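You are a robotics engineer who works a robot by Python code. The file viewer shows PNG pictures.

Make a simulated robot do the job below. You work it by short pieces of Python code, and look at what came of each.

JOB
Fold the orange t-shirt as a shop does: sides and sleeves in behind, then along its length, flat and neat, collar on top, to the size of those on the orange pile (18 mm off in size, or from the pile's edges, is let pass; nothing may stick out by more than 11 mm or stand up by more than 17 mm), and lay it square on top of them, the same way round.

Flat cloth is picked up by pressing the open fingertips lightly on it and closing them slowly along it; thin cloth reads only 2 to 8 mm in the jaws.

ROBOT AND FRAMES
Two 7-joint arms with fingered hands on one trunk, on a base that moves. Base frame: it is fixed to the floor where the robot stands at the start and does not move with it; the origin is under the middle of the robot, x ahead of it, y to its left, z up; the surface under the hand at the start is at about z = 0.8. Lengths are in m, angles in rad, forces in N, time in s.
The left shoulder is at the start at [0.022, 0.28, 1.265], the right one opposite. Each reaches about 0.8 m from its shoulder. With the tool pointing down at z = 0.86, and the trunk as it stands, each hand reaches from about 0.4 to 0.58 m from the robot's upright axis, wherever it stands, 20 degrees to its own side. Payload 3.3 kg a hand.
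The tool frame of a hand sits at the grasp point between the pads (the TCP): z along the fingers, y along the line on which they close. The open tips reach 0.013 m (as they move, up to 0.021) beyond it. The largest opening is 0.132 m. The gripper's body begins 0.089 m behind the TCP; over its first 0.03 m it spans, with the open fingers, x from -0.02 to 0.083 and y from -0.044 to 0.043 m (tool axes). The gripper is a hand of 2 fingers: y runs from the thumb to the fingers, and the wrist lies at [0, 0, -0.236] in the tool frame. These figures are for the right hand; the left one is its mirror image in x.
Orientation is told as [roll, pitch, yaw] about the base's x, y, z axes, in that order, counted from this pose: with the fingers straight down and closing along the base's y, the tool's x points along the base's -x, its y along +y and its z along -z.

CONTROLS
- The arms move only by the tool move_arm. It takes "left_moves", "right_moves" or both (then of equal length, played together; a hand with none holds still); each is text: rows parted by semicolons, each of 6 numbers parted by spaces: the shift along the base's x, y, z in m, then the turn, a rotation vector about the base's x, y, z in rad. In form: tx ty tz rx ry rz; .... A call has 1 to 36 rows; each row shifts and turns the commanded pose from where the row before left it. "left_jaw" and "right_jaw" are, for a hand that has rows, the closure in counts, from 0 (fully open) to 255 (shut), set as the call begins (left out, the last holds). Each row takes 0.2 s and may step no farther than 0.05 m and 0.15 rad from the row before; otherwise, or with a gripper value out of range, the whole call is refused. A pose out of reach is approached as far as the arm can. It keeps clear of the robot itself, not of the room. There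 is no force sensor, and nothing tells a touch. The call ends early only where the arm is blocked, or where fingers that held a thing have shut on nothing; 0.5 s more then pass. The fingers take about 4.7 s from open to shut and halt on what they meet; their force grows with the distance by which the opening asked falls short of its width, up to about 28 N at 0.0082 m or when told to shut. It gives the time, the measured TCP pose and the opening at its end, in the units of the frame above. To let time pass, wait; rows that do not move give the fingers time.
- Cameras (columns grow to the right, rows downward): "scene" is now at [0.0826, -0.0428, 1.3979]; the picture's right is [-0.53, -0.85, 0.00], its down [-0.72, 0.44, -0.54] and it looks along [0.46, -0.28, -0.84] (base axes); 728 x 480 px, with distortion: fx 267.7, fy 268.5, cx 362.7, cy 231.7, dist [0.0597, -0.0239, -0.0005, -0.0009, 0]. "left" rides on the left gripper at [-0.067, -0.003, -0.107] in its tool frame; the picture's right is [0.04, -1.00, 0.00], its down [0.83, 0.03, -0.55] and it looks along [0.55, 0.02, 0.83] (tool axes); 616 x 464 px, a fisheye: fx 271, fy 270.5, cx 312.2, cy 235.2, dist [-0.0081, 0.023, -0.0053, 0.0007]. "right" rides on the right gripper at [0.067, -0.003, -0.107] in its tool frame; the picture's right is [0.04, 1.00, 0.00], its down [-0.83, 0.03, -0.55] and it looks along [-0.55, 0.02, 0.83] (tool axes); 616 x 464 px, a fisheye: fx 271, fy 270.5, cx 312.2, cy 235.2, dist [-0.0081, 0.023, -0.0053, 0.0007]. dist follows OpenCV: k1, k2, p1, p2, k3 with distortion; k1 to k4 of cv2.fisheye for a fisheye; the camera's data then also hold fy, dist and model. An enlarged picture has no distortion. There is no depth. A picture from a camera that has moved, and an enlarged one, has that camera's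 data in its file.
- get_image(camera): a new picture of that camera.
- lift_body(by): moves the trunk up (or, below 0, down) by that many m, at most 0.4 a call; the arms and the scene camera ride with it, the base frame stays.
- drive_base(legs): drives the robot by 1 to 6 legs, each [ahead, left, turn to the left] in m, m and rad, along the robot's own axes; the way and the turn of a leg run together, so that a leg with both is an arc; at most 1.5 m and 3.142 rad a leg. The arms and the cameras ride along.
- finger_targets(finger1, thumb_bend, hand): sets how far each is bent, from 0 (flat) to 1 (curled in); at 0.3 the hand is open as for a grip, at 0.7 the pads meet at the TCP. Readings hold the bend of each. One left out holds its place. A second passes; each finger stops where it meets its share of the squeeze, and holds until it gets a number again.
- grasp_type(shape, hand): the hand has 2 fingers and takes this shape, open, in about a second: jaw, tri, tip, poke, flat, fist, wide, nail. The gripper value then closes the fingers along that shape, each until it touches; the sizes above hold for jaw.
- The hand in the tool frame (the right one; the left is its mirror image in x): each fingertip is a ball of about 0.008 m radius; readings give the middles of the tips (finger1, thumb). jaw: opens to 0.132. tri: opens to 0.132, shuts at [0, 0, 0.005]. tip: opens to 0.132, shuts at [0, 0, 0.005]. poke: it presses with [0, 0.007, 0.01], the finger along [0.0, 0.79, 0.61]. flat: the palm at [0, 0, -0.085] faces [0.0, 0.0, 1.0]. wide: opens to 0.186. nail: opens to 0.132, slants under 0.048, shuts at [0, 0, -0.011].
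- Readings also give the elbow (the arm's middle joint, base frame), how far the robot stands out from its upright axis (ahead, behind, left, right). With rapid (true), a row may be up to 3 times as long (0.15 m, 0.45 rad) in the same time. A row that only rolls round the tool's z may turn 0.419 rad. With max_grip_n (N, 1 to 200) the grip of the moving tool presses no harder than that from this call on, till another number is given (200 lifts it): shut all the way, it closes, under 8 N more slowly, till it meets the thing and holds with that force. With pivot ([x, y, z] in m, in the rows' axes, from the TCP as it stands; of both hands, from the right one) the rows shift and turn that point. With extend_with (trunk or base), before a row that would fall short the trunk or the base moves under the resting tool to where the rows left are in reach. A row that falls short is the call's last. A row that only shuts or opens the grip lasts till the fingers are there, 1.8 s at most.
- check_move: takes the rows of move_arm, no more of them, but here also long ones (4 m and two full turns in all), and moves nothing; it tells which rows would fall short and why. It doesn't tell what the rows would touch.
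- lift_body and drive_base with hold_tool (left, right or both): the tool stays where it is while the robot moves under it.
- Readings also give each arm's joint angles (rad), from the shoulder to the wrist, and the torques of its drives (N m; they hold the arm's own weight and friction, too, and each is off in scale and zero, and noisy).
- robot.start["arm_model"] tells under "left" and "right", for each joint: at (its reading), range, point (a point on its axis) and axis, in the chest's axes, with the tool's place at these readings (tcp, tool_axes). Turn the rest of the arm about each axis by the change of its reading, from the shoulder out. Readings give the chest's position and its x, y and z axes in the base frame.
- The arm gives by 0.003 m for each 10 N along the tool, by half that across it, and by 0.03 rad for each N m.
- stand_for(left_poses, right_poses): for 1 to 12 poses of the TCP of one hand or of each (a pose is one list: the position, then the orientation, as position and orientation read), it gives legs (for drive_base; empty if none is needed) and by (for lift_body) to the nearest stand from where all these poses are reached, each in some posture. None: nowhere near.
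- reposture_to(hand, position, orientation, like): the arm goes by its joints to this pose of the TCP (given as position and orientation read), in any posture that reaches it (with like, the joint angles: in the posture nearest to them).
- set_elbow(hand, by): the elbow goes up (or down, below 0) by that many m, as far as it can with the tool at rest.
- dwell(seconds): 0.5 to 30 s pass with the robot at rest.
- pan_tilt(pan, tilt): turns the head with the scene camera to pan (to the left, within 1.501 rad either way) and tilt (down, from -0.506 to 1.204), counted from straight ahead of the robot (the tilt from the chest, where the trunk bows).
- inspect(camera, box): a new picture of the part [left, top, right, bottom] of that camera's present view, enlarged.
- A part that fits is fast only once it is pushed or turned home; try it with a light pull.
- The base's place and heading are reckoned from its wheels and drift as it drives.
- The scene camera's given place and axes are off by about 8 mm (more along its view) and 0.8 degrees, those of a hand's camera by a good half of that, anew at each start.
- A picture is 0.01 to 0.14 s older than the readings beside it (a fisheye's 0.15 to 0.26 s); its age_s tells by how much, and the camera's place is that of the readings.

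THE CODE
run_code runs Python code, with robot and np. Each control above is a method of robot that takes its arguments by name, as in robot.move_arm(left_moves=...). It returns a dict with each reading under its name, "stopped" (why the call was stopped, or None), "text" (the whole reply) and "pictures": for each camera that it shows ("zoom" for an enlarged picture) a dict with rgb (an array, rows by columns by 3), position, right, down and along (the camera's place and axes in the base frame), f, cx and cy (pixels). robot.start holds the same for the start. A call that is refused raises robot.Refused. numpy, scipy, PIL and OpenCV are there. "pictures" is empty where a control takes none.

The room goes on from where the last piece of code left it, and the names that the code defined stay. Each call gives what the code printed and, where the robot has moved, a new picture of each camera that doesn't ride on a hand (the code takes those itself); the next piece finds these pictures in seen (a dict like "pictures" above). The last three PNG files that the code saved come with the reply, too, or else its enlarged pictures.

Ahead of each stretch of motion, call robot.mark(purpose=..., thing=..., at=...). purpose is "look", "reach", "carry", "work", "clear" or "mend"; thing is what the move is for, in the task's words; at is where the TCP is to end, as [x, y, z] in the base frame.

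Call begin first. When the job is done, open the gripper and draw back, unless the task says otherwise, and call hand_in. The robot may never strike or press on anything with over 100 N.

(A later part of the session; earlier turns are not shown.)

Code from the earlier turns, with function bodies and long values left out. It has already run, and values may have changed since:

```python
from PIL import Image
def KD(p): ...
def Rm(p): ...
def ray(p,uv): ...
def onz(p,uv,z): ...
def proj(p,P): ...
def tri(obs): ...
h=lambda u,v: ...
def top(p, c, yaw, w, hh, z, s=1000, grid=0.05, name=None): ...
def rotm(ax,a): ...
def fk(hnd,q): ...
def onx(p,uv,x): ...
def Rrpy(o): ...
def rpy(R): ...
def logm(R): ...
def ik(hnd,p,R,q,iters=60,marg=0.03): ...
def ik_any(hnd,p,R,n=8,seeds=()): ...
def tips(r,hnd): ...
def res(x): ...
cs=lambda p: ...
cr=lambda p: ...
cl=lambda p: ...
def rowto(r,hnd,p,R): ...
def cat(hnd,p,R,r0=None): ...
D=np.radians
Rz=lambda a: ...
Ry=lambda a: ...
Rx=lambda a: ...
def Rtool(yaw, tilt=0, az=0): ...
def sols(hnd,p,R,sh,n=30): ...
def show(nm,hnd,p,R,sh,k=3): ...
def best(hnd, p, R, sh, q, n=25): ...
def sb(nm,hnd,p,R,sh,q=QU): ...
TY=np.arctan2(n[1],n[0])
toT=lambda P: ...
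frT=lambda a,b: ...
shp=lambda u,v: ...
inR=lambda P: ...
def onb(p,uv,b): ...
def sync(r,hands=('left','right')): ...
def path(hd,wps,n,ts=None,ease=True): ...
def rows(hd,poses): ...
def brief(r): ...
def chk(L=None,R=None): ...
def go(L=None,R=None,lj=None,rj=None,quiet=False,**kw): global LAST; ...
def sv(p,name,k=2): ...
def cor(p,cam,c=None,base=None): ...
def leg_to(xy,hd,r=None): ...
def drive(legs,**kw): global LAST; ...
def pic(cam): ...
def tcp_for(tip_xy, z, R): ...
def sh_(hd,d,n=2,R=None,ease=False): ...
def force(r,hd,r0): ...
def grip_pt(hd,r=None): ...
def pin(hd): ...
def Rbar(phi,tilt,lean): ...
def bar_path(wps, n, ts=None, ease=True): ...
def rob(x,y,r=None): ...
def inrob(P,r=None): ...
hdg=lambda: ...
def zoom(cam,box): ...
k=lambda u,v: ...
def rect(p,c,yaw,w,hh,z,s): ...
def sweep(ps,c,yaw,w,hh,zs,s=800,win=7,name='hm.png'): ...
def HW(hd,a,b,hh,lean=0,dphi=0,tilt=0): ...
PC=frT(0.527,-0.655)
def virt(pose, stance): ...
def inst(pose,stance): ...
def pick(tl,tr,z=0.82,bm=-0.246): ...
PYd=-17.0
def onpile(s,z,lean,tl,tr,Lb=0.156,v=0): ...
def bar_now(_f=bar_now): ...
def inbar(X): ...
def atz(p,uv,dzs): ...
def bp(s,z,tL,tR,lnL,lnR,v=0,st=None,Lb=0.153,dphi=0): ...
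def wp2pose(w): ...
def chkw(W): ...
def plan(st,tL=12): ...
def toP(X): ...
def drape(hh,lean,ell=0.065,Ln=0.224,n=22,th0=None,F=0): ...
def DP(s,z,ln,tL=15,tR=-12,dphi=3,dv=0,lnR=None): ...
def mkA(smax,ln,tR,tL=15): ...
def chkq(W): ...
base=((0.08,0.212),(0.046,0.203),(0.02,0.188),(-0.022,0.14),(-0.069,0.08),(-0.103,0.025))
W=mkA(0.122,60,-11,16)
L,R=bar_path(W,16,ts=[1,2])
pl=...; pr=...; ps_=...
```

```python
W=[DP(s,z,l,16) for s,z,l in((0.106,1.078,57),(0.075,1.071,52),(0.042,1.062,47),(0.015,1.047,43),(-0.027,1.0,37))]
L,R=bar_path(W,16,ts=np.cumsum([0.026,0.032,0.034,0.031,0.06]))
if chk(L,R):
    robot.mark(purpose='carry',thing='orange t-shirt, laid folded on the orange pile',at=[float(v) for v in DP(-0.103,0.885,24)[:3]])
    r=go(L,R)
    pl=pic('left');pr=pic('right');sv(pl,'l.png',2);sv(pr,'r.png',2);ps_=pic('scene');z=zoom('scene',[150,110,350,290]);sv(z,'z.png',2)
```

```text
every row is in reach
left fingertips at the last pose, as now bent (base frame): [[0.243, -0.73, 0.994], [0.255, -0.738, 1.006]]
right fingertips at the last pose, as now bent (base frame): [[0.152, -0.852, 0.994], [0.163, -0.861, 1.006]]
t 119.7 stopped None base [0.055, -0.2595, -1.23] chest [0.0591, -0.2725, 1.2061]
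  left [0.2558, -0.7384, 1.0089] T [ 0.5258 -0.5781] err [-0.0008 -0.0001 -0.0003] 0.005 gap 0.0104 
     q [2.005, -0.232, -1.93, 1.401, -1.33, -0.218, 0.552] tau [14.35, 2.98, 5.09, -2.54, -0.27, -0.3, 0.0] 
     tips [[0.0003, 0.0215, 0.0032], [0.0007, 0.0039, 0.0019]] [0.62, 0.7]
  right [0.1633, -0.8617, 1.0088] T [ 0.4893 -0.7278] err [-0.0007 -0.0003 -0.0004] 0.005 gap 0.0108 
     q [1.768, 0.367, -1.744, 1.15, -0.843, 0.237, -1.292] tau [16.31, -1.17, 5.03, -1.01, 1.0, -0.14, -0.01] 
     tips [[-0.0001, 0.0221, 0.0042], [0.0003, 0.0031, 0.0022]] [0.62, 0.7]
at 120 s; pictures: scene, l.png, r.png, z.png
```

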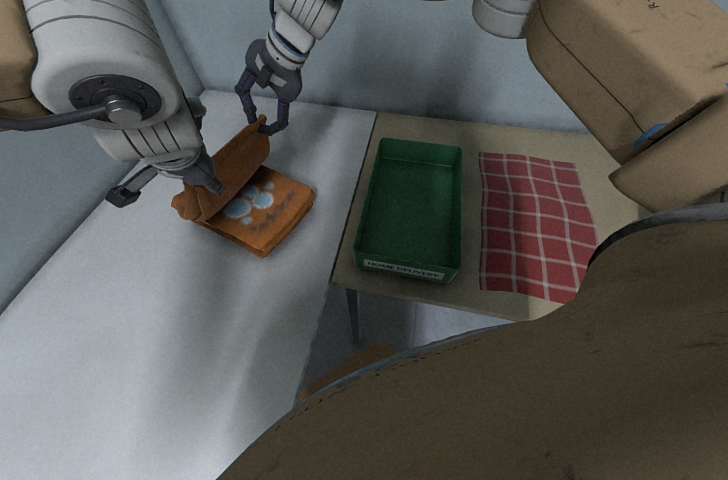

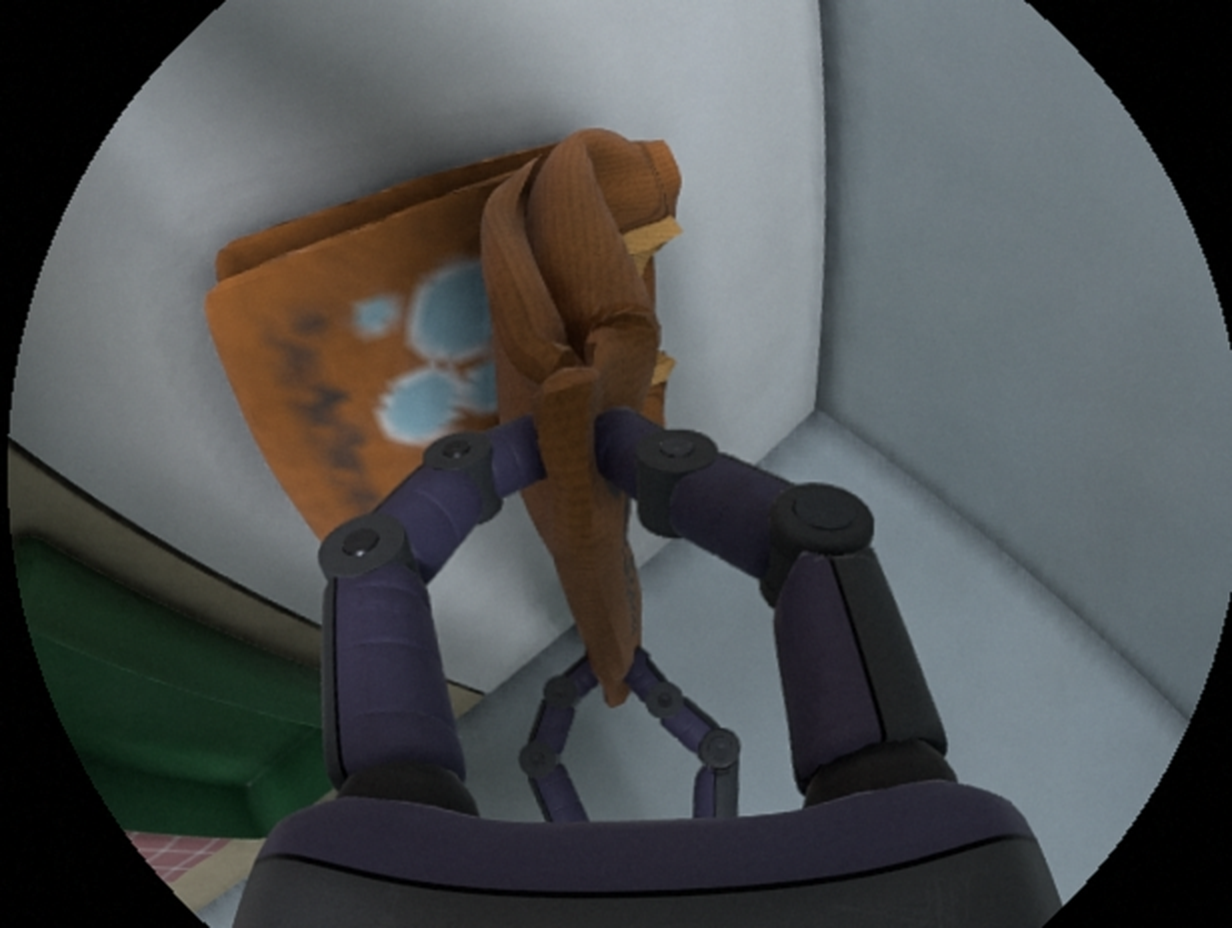

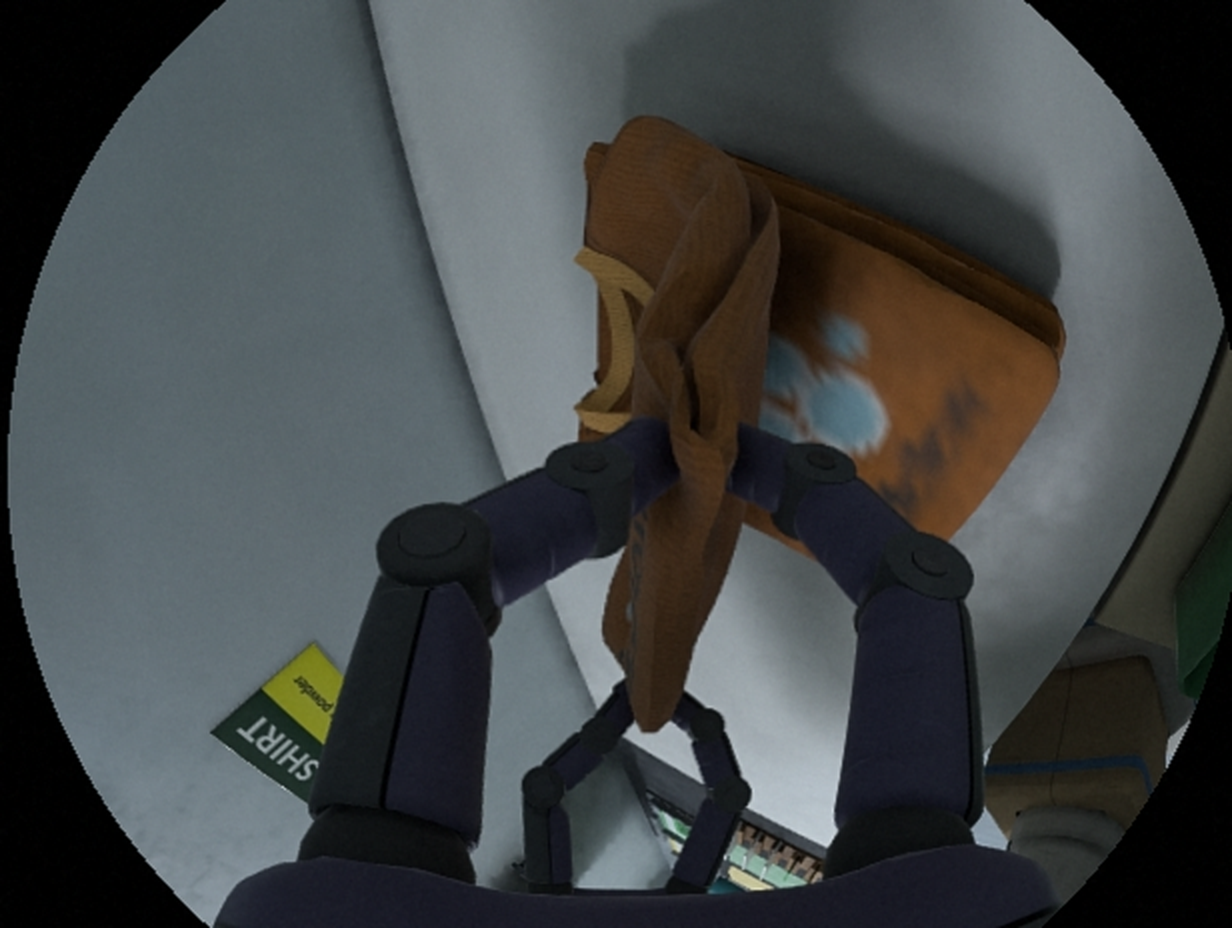

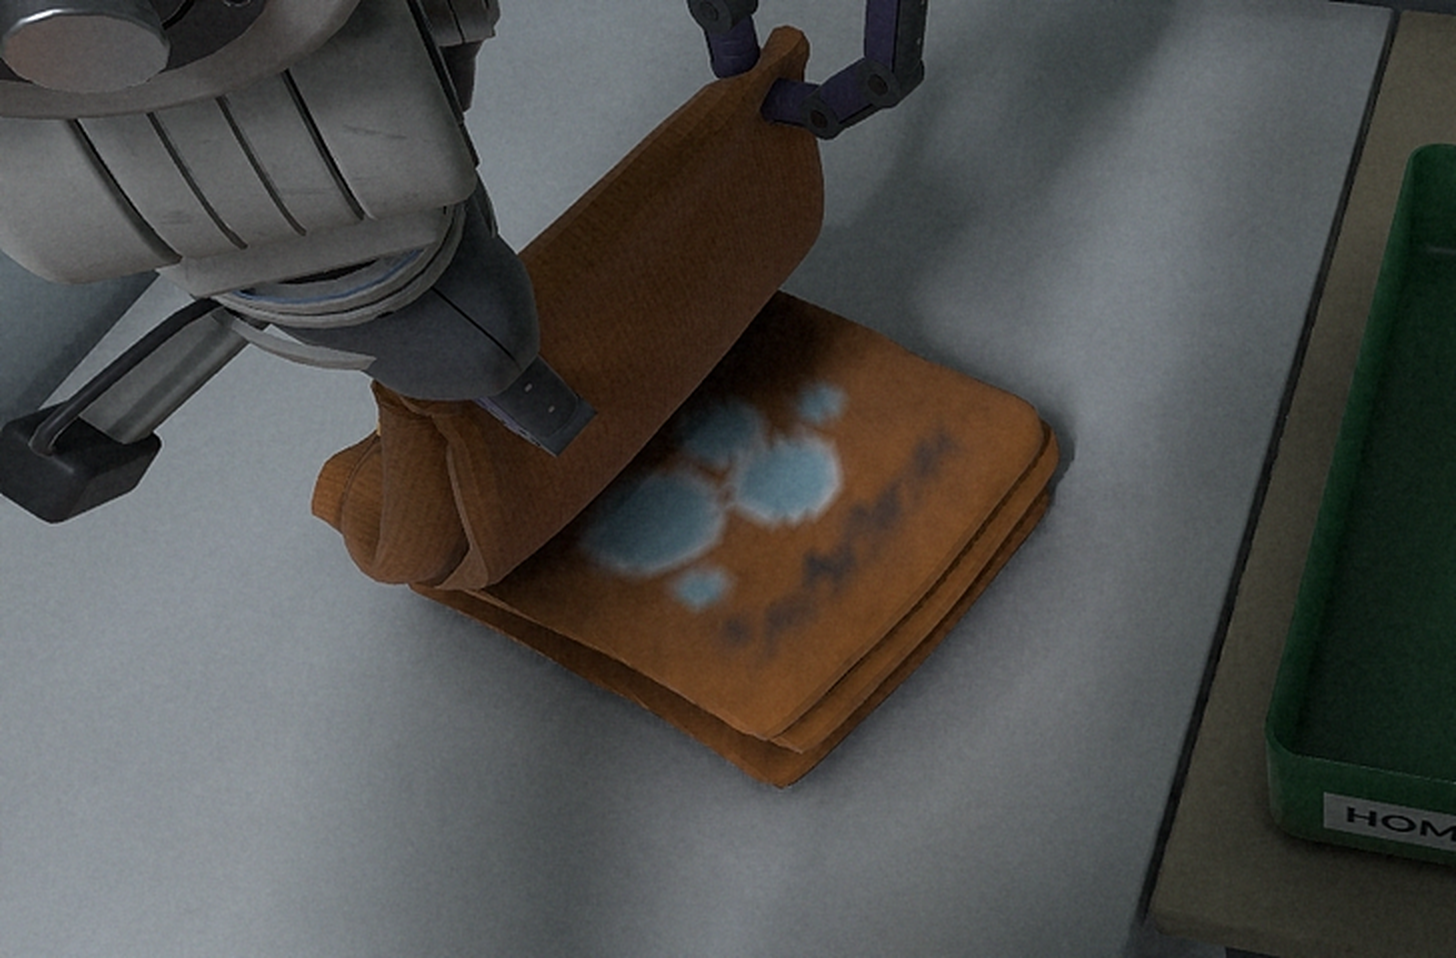

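```python
for nm,obs in(('tipL',[(pl,h(682,229)),(pr,h(575,409))]),('tipR',[(pl,h(676,362)),(pr,h(575,258))]),('hemL',[(pl,h(665,142)),(z,h(312,514))]),('rollL',[(pl,h(592,129)),(z,h(375,580))])):
    X,e=tri(obs);print(nm,np.round(toP(X),3),e)
for nm,p,uv in(('hemR',pr,h(590,146)),('shR',pr,h(640,117)),('shL',pl,h(592,129)),('hemL',pl,h(665,142))):
    print(nm,[np.round(toP(onz(p,[uv],zz)[0]),3).tolist() for zz in(0.865,0.88,0.895)])
def tops(ps,z,name='t.png',s=1500,w=0.32,hh=0.34):
    ims=[top(p,PC,TY+D(PYd),w,hh,z,s=s,grid=0.05) for p in ps]
    I=Image.new('RGB',(sum(i.width for i in ims),ims[0].height));x=0
    for i in ims:I.paste(i,(x,0));x+=i.width
    I.save(name)
tops([pl,pr,z],0.875)
```

```text
tipL [0.108 0.056 0.886] [0.0005, 0.0005]
tipR [ 0.119 -0.042  0.877] [0.0008, 0.0008]
hemL [0.099 0.104 0.879] [0.0012, 0.0012]
rollL [0.069 0.111 0.863] [0.0009, 0.0009]
hemR [[0.121, -0.102, 0.865], [0.109, -0.107, 0.88], [0.096, -0.111, 0.895]]
shR [[0.092, -0.123, 0.865], [0.082, -0.126, 0.88], [0.071, -0.129, 0.895]]
shL [[0.067, 0.111, 0.865], [0.057, 0.115, 0.88], [0.046, 0.118, 0.895]]
hemL [[0.113, 0.099, 0.865], [0.099, 0.103, 0.88], [0.085, 0.108, 0.895]]
at 120 s; pictures: t.png
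```

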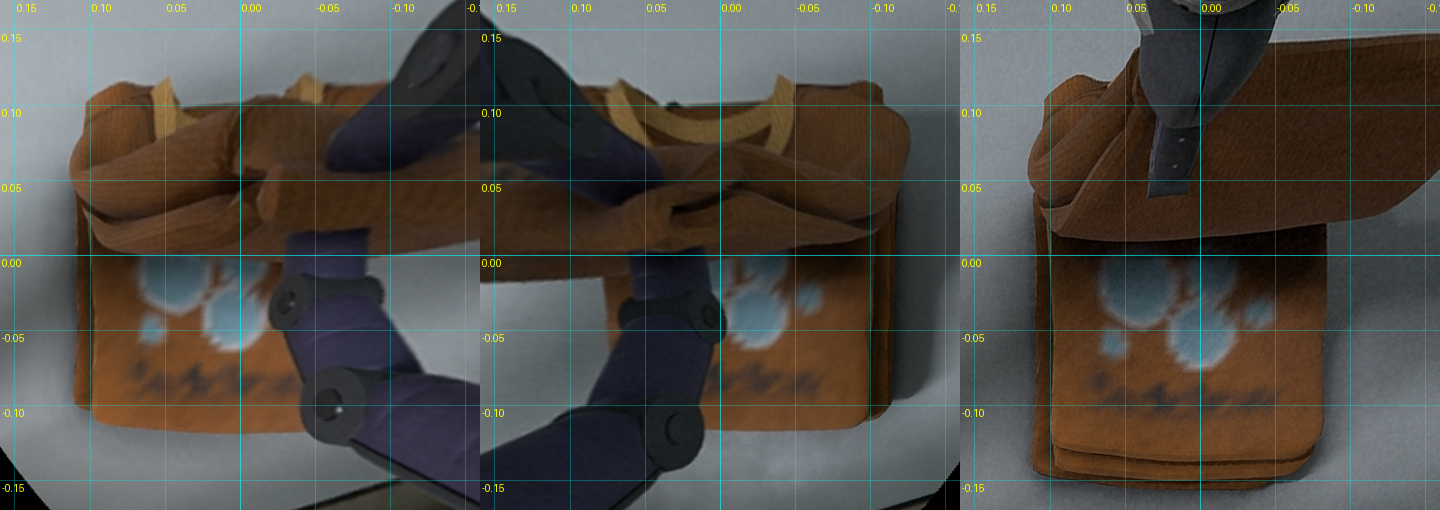

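```python
zr=zoom('right',[260,40,420,230]);zl=zoom('left',[220,45,370,215]);sv(zr,'zr.png',2);sv(zl,'zl.png',2)
print(zr['rgb'].shape)
```

```text
(616, 616, 3)
at 120 s; pictures: zr.png, zl.png
```

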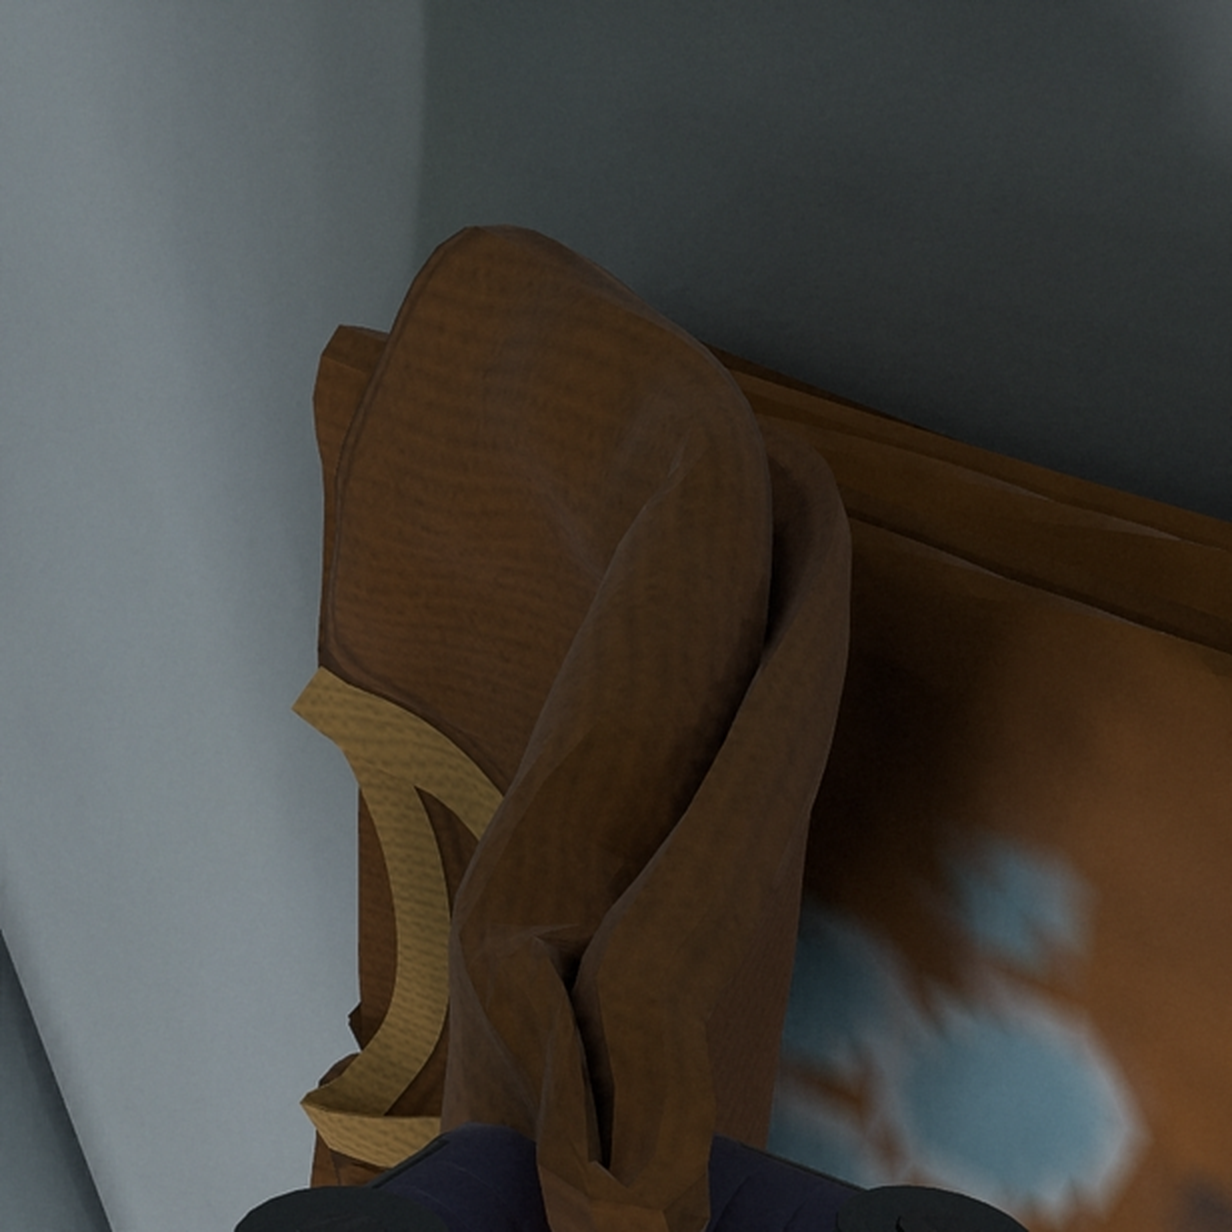

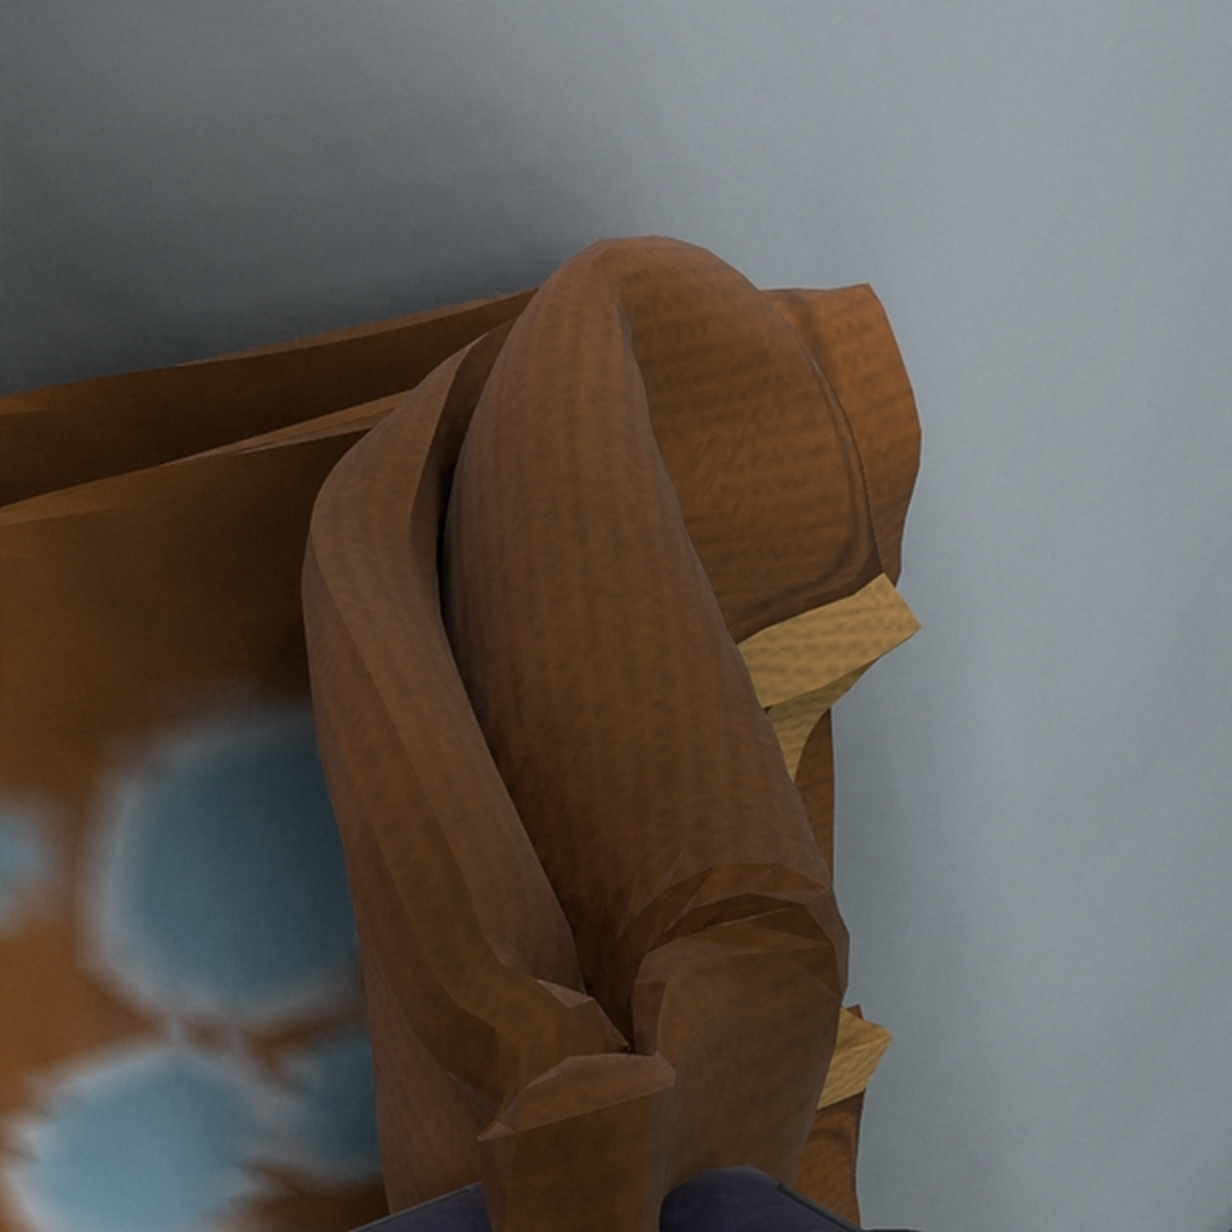

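```python
W=[bp(s,z,16,-12,l,l,v=v,dphi=dp) for s,z,l,v,dp in((-0.05,0.972,34,-0.005,2.2),(-0.072,0.942,31,-0.006,1.4),(-0.089,0.912,28,-0.007,0.6),(-0.101,0.888,26,-0.007,0))]
L,R=bar_path(W,11,ts=np.cumsum([0.036,0.037,0.034,0.027]))
if chk(L,R):
    r=go(L,R)
    pl=pic('left');pr=pic('right');sv(pl,'l.png',2);sv(pr,'r.png',2);ps_=pic('scene');z=zoom('scene',[150,110,350,290]);sv(z,'z.png',2)
```

```text
every row is in reach
left fingertips at the last pose, as now bent (base frame): [[0.188, -0.686, 0.884], [0.2, -0.696, 0.892]]
right fingertips at the last pose, as now bent (base frame): [[0.09, -0.803, 0.882], [0.102, -0.814, 0.892]]
t 123.0 stopped None base [0.055, -0.2595, -1.23] chest [0.0588, -0.2723, 1.2062]
  left [0.2015, -0.6967, 0.8957] T [ 0.4595 -0.5611] err [-0.0008  0.      0.0002] 0.006 gap 0.0104 
     q [1.78, -0.258, -1.99, 1.454, -1.18, -0.302, 0.62] tau [13.55, 0.95, 5.96, -1.12, -0.15, -0.16, 0.05] 
     tips [[-0.0002, 0.0212, 0.0037], [0.0007, 0.0039, 0.0019]] [0.62, 0.7]
  right [0.1032, -0.8152, 0.8949] T [ 0.4158 -0.7088] err [-0.0002 -0.0004 -0.0005] 0.005 gap 0.0104 
     q [1.592, 0.471, -1.751, 1.333, -0.899, 0.091, -1.251] tau [16.0, -1.15, 5.14, -0.04, 0.58, -0.09, 0.0] 
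     tips [[-0.0001, 0.0221, 0.0042], [-0.0004, 0.004, 0.0019]] [0.62, 0.7]
at 123 s; pictures: scene, l.png, r.png, z.png
```

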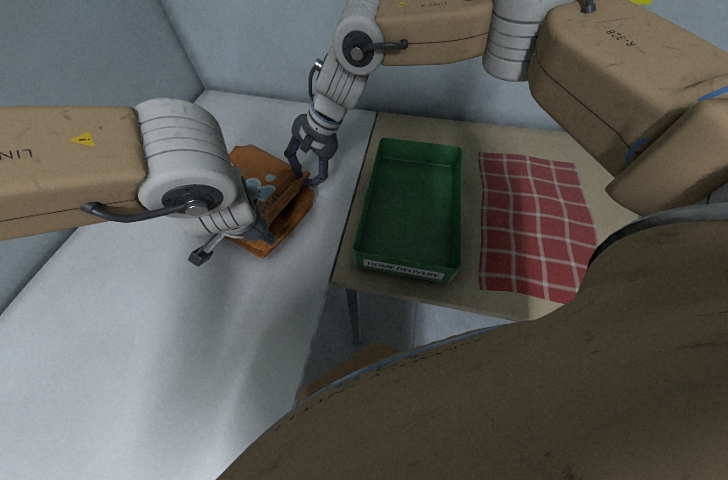

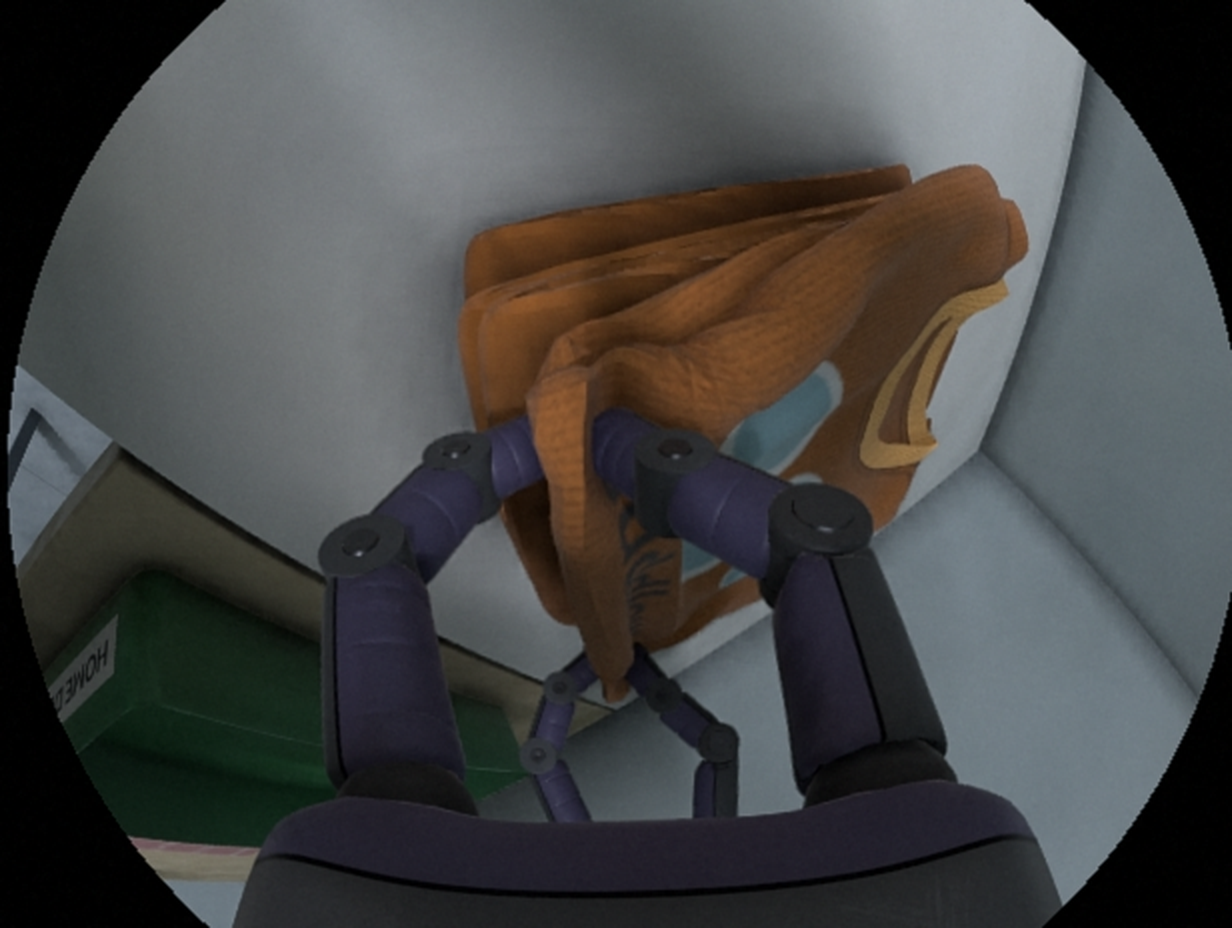

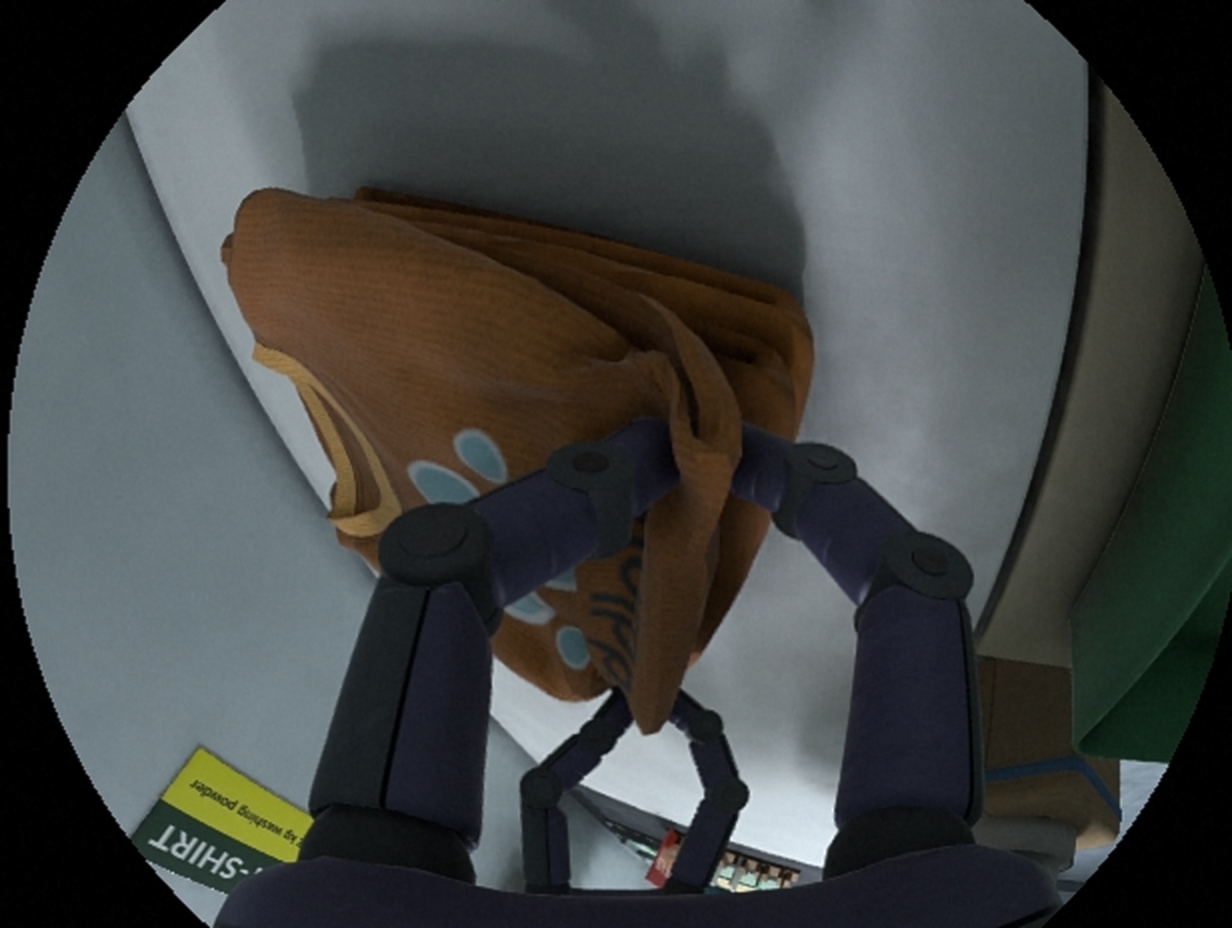

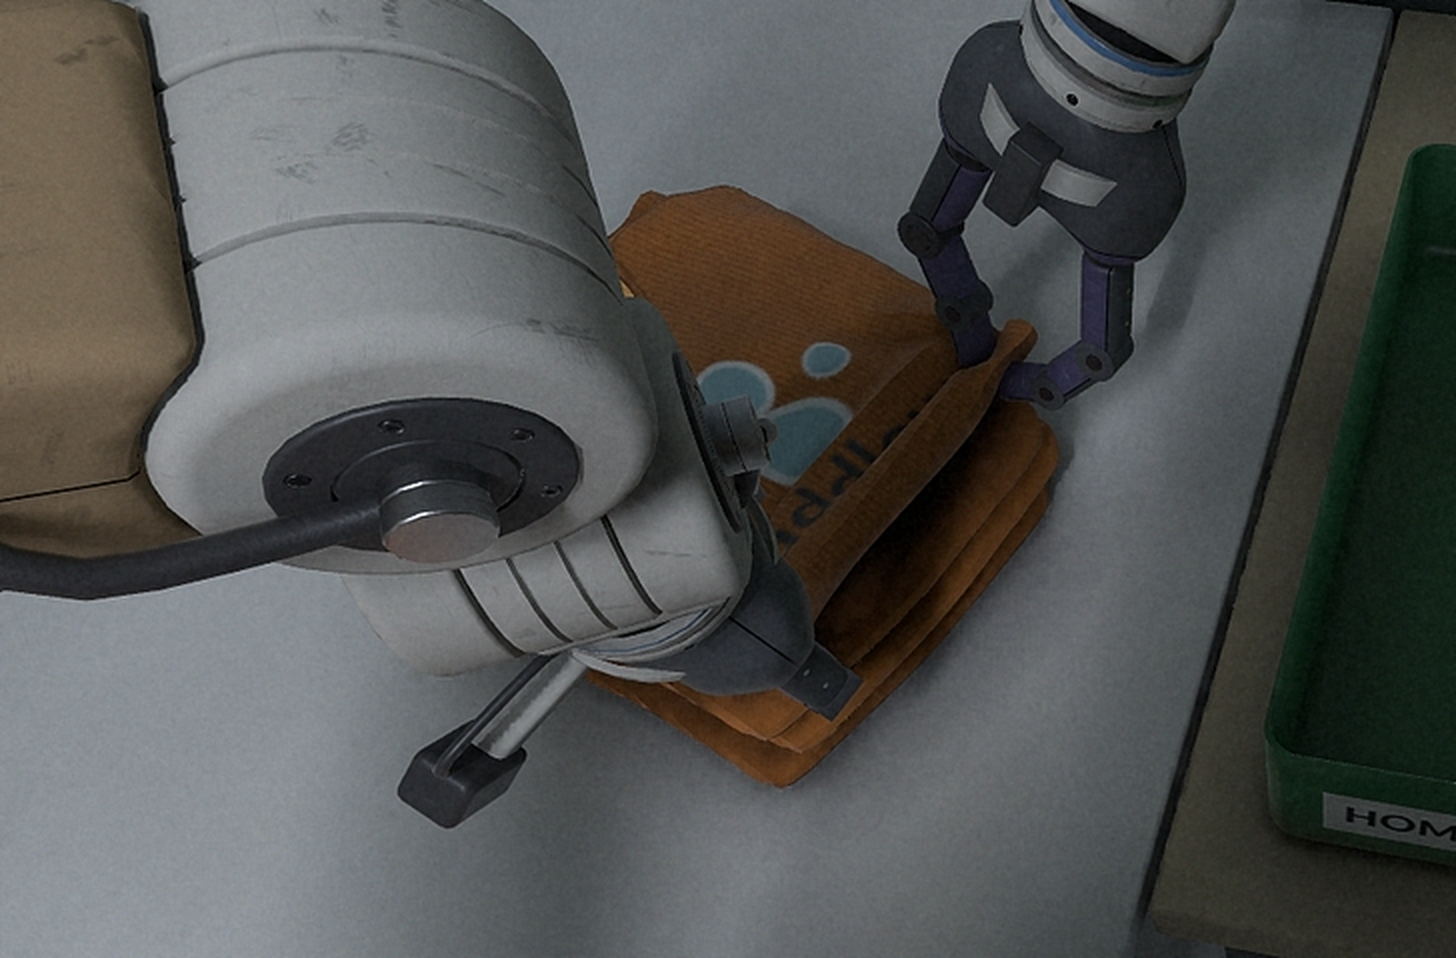

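```python
ZS2=z;LP2=pl;RP2=pr
for nm,obs in(('tipL',[(pl,h(1009,294)),(pr,h(331,516))]),('tipR',[(pl,h(938,444)),(pr,h(254,357))]),('shR',[(z,h(725,186)),(pr,h(262,190))]),('hemR',[(z,h(650,191)),(pr,h(224,243))]),
  ('dotR',[(z,h(826,359)),(pr,h(481,455))]),('dotM',[(z,h(735,388)),(pr,h(443,486))]),('neck',[(pl,h(863,452)),(pr,h(392,524))])):
    X,e=tri(obs);print(nm,np.round(toP(X),3),e)
for nm,p,uv in(('shR',pr,h(262,190)),('sideR',pr,h(400,228)),('sideR2',pr,h(520,275)),('shL',pl,h(975,165)),('sideL',pl,h(880,208)),('hemL',pl,h(1012,200))):
    print(nm,[np.round(toP(onz(p,[uv],zz)[0]),3).tolist() for zz in(0.865,0.875,0.885)])
tops([pl,pr,z],0.877)
```

```text
tipL [0.102 0.062 0.886] [0.001, 0.001]
tipR [ 0.113 -0.046  0.882] [0.0001, 0.0001]
shR [ 0.088 -0.127  0.87 ] [0.0047, 0.0047]
hemR [ 0.114 -0.105  0.878] [0.0007, 0.0007]
dotR [-0.037 -0.053  0.888] [0.0005, 0.0005]
dotM [-0.011 -0.023  0.885] [0.0004, 0.0004]
neck [0.016 0.006 0.893] [0.0022, 0.0022]
shR [[0.088, -0.125, 0.865], [0.068, -0.129, 0.875], [0.049, -0.133, 0.885]]
sideR [[0.005, -0.114, 0.865], [-0.007, -0.119, 0.875], [-0.019, -0.123, 0.885]]
sideR2 [[-0.041, -0.105, 0.865], [-0.049, -0.111, 0.875], [-0.056, -0.116, 0.885]]
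shL [[0.075, 0.116, 0.865], [0.056, 0.12, 0.875], [0.038, 0.124, 0.885]]
sideL [[0.018, 0.101, 0.865], [0.005, 0.107, 0.875], [-0.009, 0.112, 0.885]]
hemL [[0.12, 0.098, 0.865], [0.097, 0.104, 0.875], [0.075, 0.11, 0.885]]
at 123 s; pictures: t.png
```

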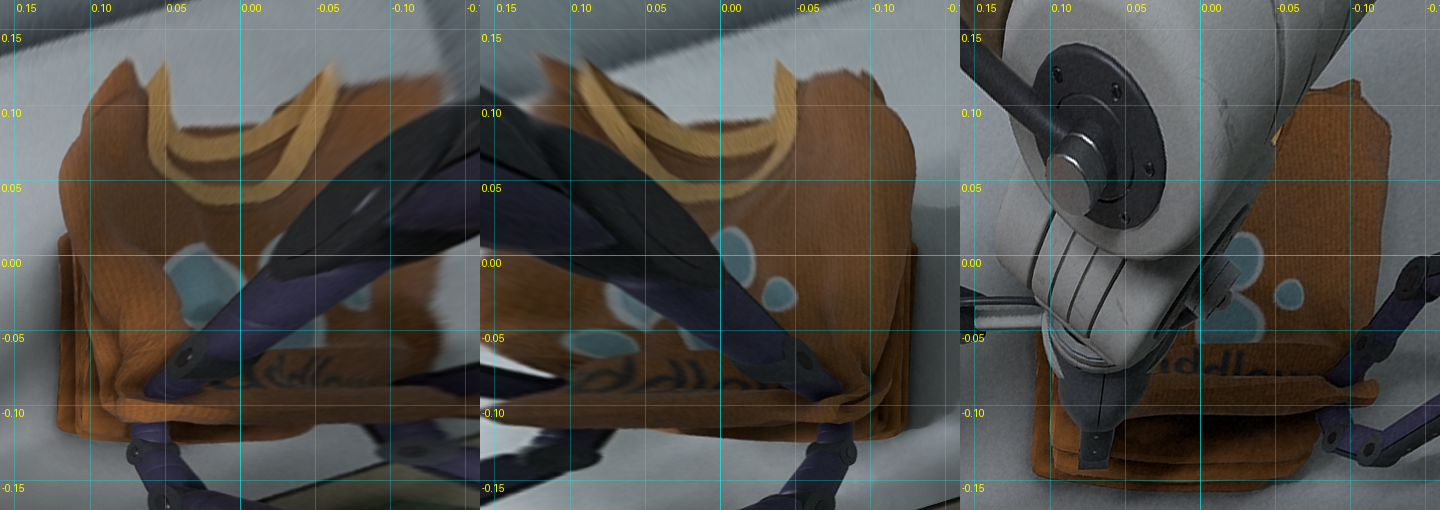

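```python
import os
print(os.listdir('.'))
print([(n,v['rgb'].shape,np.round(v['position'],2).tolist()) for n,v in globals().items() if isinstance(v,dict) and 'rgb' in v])
p0=cor(robot.start['pictures']['scene'],'scene')
sv(p0,'s0.png',2)
top(p0,frT(0.58,-0.1),TY,0.9,0.7,0.803,s=1400,name='t0.png')
```

```text
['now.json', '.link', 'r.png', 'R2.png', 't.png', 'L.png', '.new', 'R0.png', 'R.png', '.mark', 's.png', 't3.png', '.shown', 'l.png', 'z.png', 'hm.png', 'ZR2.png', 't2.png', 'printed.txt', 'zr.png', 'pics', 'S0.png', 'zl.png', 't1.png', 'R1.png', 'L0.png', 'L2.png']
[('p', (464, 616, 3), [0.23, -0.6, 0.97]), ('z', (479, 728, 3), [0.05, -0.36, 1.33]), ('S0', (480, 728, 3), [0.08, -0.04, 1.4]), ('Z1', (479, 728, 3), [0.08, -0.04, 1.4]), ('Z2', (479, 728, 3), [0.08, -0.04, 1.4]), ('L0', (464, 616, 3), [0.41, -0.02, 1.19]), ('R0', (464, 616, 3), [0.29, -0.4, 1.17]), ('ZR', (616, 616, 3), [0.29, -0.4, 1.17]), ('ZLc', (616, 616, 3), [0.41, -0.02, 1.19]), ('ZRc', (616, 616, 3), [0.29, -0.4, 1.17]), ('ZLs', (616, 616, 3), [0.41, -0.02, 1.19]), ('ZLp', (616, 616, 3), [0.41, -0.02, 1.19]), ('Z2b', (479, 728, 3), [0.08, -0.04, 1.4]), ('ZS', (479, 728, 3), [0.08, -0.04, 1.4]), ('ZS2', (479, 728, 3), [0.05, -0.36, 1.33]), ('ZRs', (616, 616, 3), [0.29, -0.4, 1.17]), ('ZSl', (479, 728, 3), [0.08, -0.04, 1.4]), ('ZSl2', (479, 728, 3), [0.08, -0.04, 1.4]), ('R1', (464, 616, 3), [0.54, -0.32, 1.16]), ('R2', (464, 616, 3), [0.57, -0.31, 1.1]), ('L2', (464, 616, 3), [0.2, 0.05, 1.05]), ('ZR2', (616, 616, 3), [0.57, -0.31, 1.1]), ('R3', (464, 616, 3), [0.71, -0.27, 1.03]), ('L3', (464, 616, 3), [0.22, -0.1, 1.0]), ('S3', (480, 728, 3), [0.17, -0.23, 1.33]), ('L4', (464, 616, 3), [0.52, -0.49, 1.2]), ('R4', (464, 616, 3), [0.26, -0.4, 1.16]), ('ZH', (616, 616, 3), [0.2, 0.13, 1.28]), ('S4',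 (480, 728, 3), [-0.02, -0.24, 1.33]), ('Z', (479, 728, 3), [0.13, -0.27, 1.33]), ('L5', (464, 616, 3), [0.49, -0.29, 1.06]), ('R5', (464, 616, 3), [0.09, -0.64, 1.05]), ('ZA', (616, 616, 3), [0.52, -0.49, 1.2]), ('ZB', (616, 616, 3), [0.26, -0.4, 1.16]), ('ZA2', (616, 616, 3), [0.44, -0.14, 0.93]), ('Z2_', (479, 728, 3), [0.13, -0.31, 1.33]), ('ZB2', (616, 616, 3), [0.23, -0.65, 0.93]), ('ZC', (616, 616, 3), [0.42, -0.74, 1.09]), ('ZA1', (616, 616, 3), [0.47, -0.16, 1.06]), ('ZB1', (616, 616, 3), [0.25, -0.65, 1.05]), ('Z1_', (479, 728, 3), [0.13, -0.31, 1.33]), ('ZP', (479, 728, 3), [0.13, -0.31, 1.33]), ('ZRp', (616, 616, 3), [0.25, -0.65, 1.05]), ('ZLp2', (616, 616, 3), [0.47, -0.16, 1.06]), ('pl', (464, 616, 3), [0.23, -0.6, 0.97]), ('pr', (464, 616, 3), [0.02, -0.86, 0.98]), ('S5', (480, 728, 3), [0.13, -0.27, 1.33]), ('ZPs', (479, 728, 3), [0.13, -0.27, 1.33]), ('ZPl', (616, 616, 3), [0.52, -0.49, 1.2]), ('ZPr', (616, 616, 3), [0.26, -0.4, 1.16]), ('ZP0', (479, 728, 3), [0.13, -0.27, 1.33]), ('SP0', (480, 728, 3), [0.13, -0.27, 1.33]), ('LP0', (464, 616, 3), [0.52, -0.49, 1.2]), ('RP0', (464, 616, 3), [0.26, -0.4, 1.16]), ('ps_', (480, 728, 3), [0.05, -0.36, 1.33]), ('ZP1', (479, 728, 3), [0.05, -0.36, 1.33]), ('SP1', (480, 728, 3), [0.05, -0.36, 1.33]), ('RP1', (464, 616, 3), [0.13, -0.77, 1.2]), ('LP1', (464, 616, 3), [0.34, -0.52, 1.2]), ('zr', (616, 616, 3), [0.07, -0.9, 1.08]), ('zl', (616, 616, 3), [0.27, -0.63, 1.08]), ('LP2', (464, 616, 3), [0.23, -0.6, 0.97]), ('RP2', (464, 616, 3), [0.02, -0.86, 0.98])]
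at 123 s; pictures: s0.png, t0.png
```

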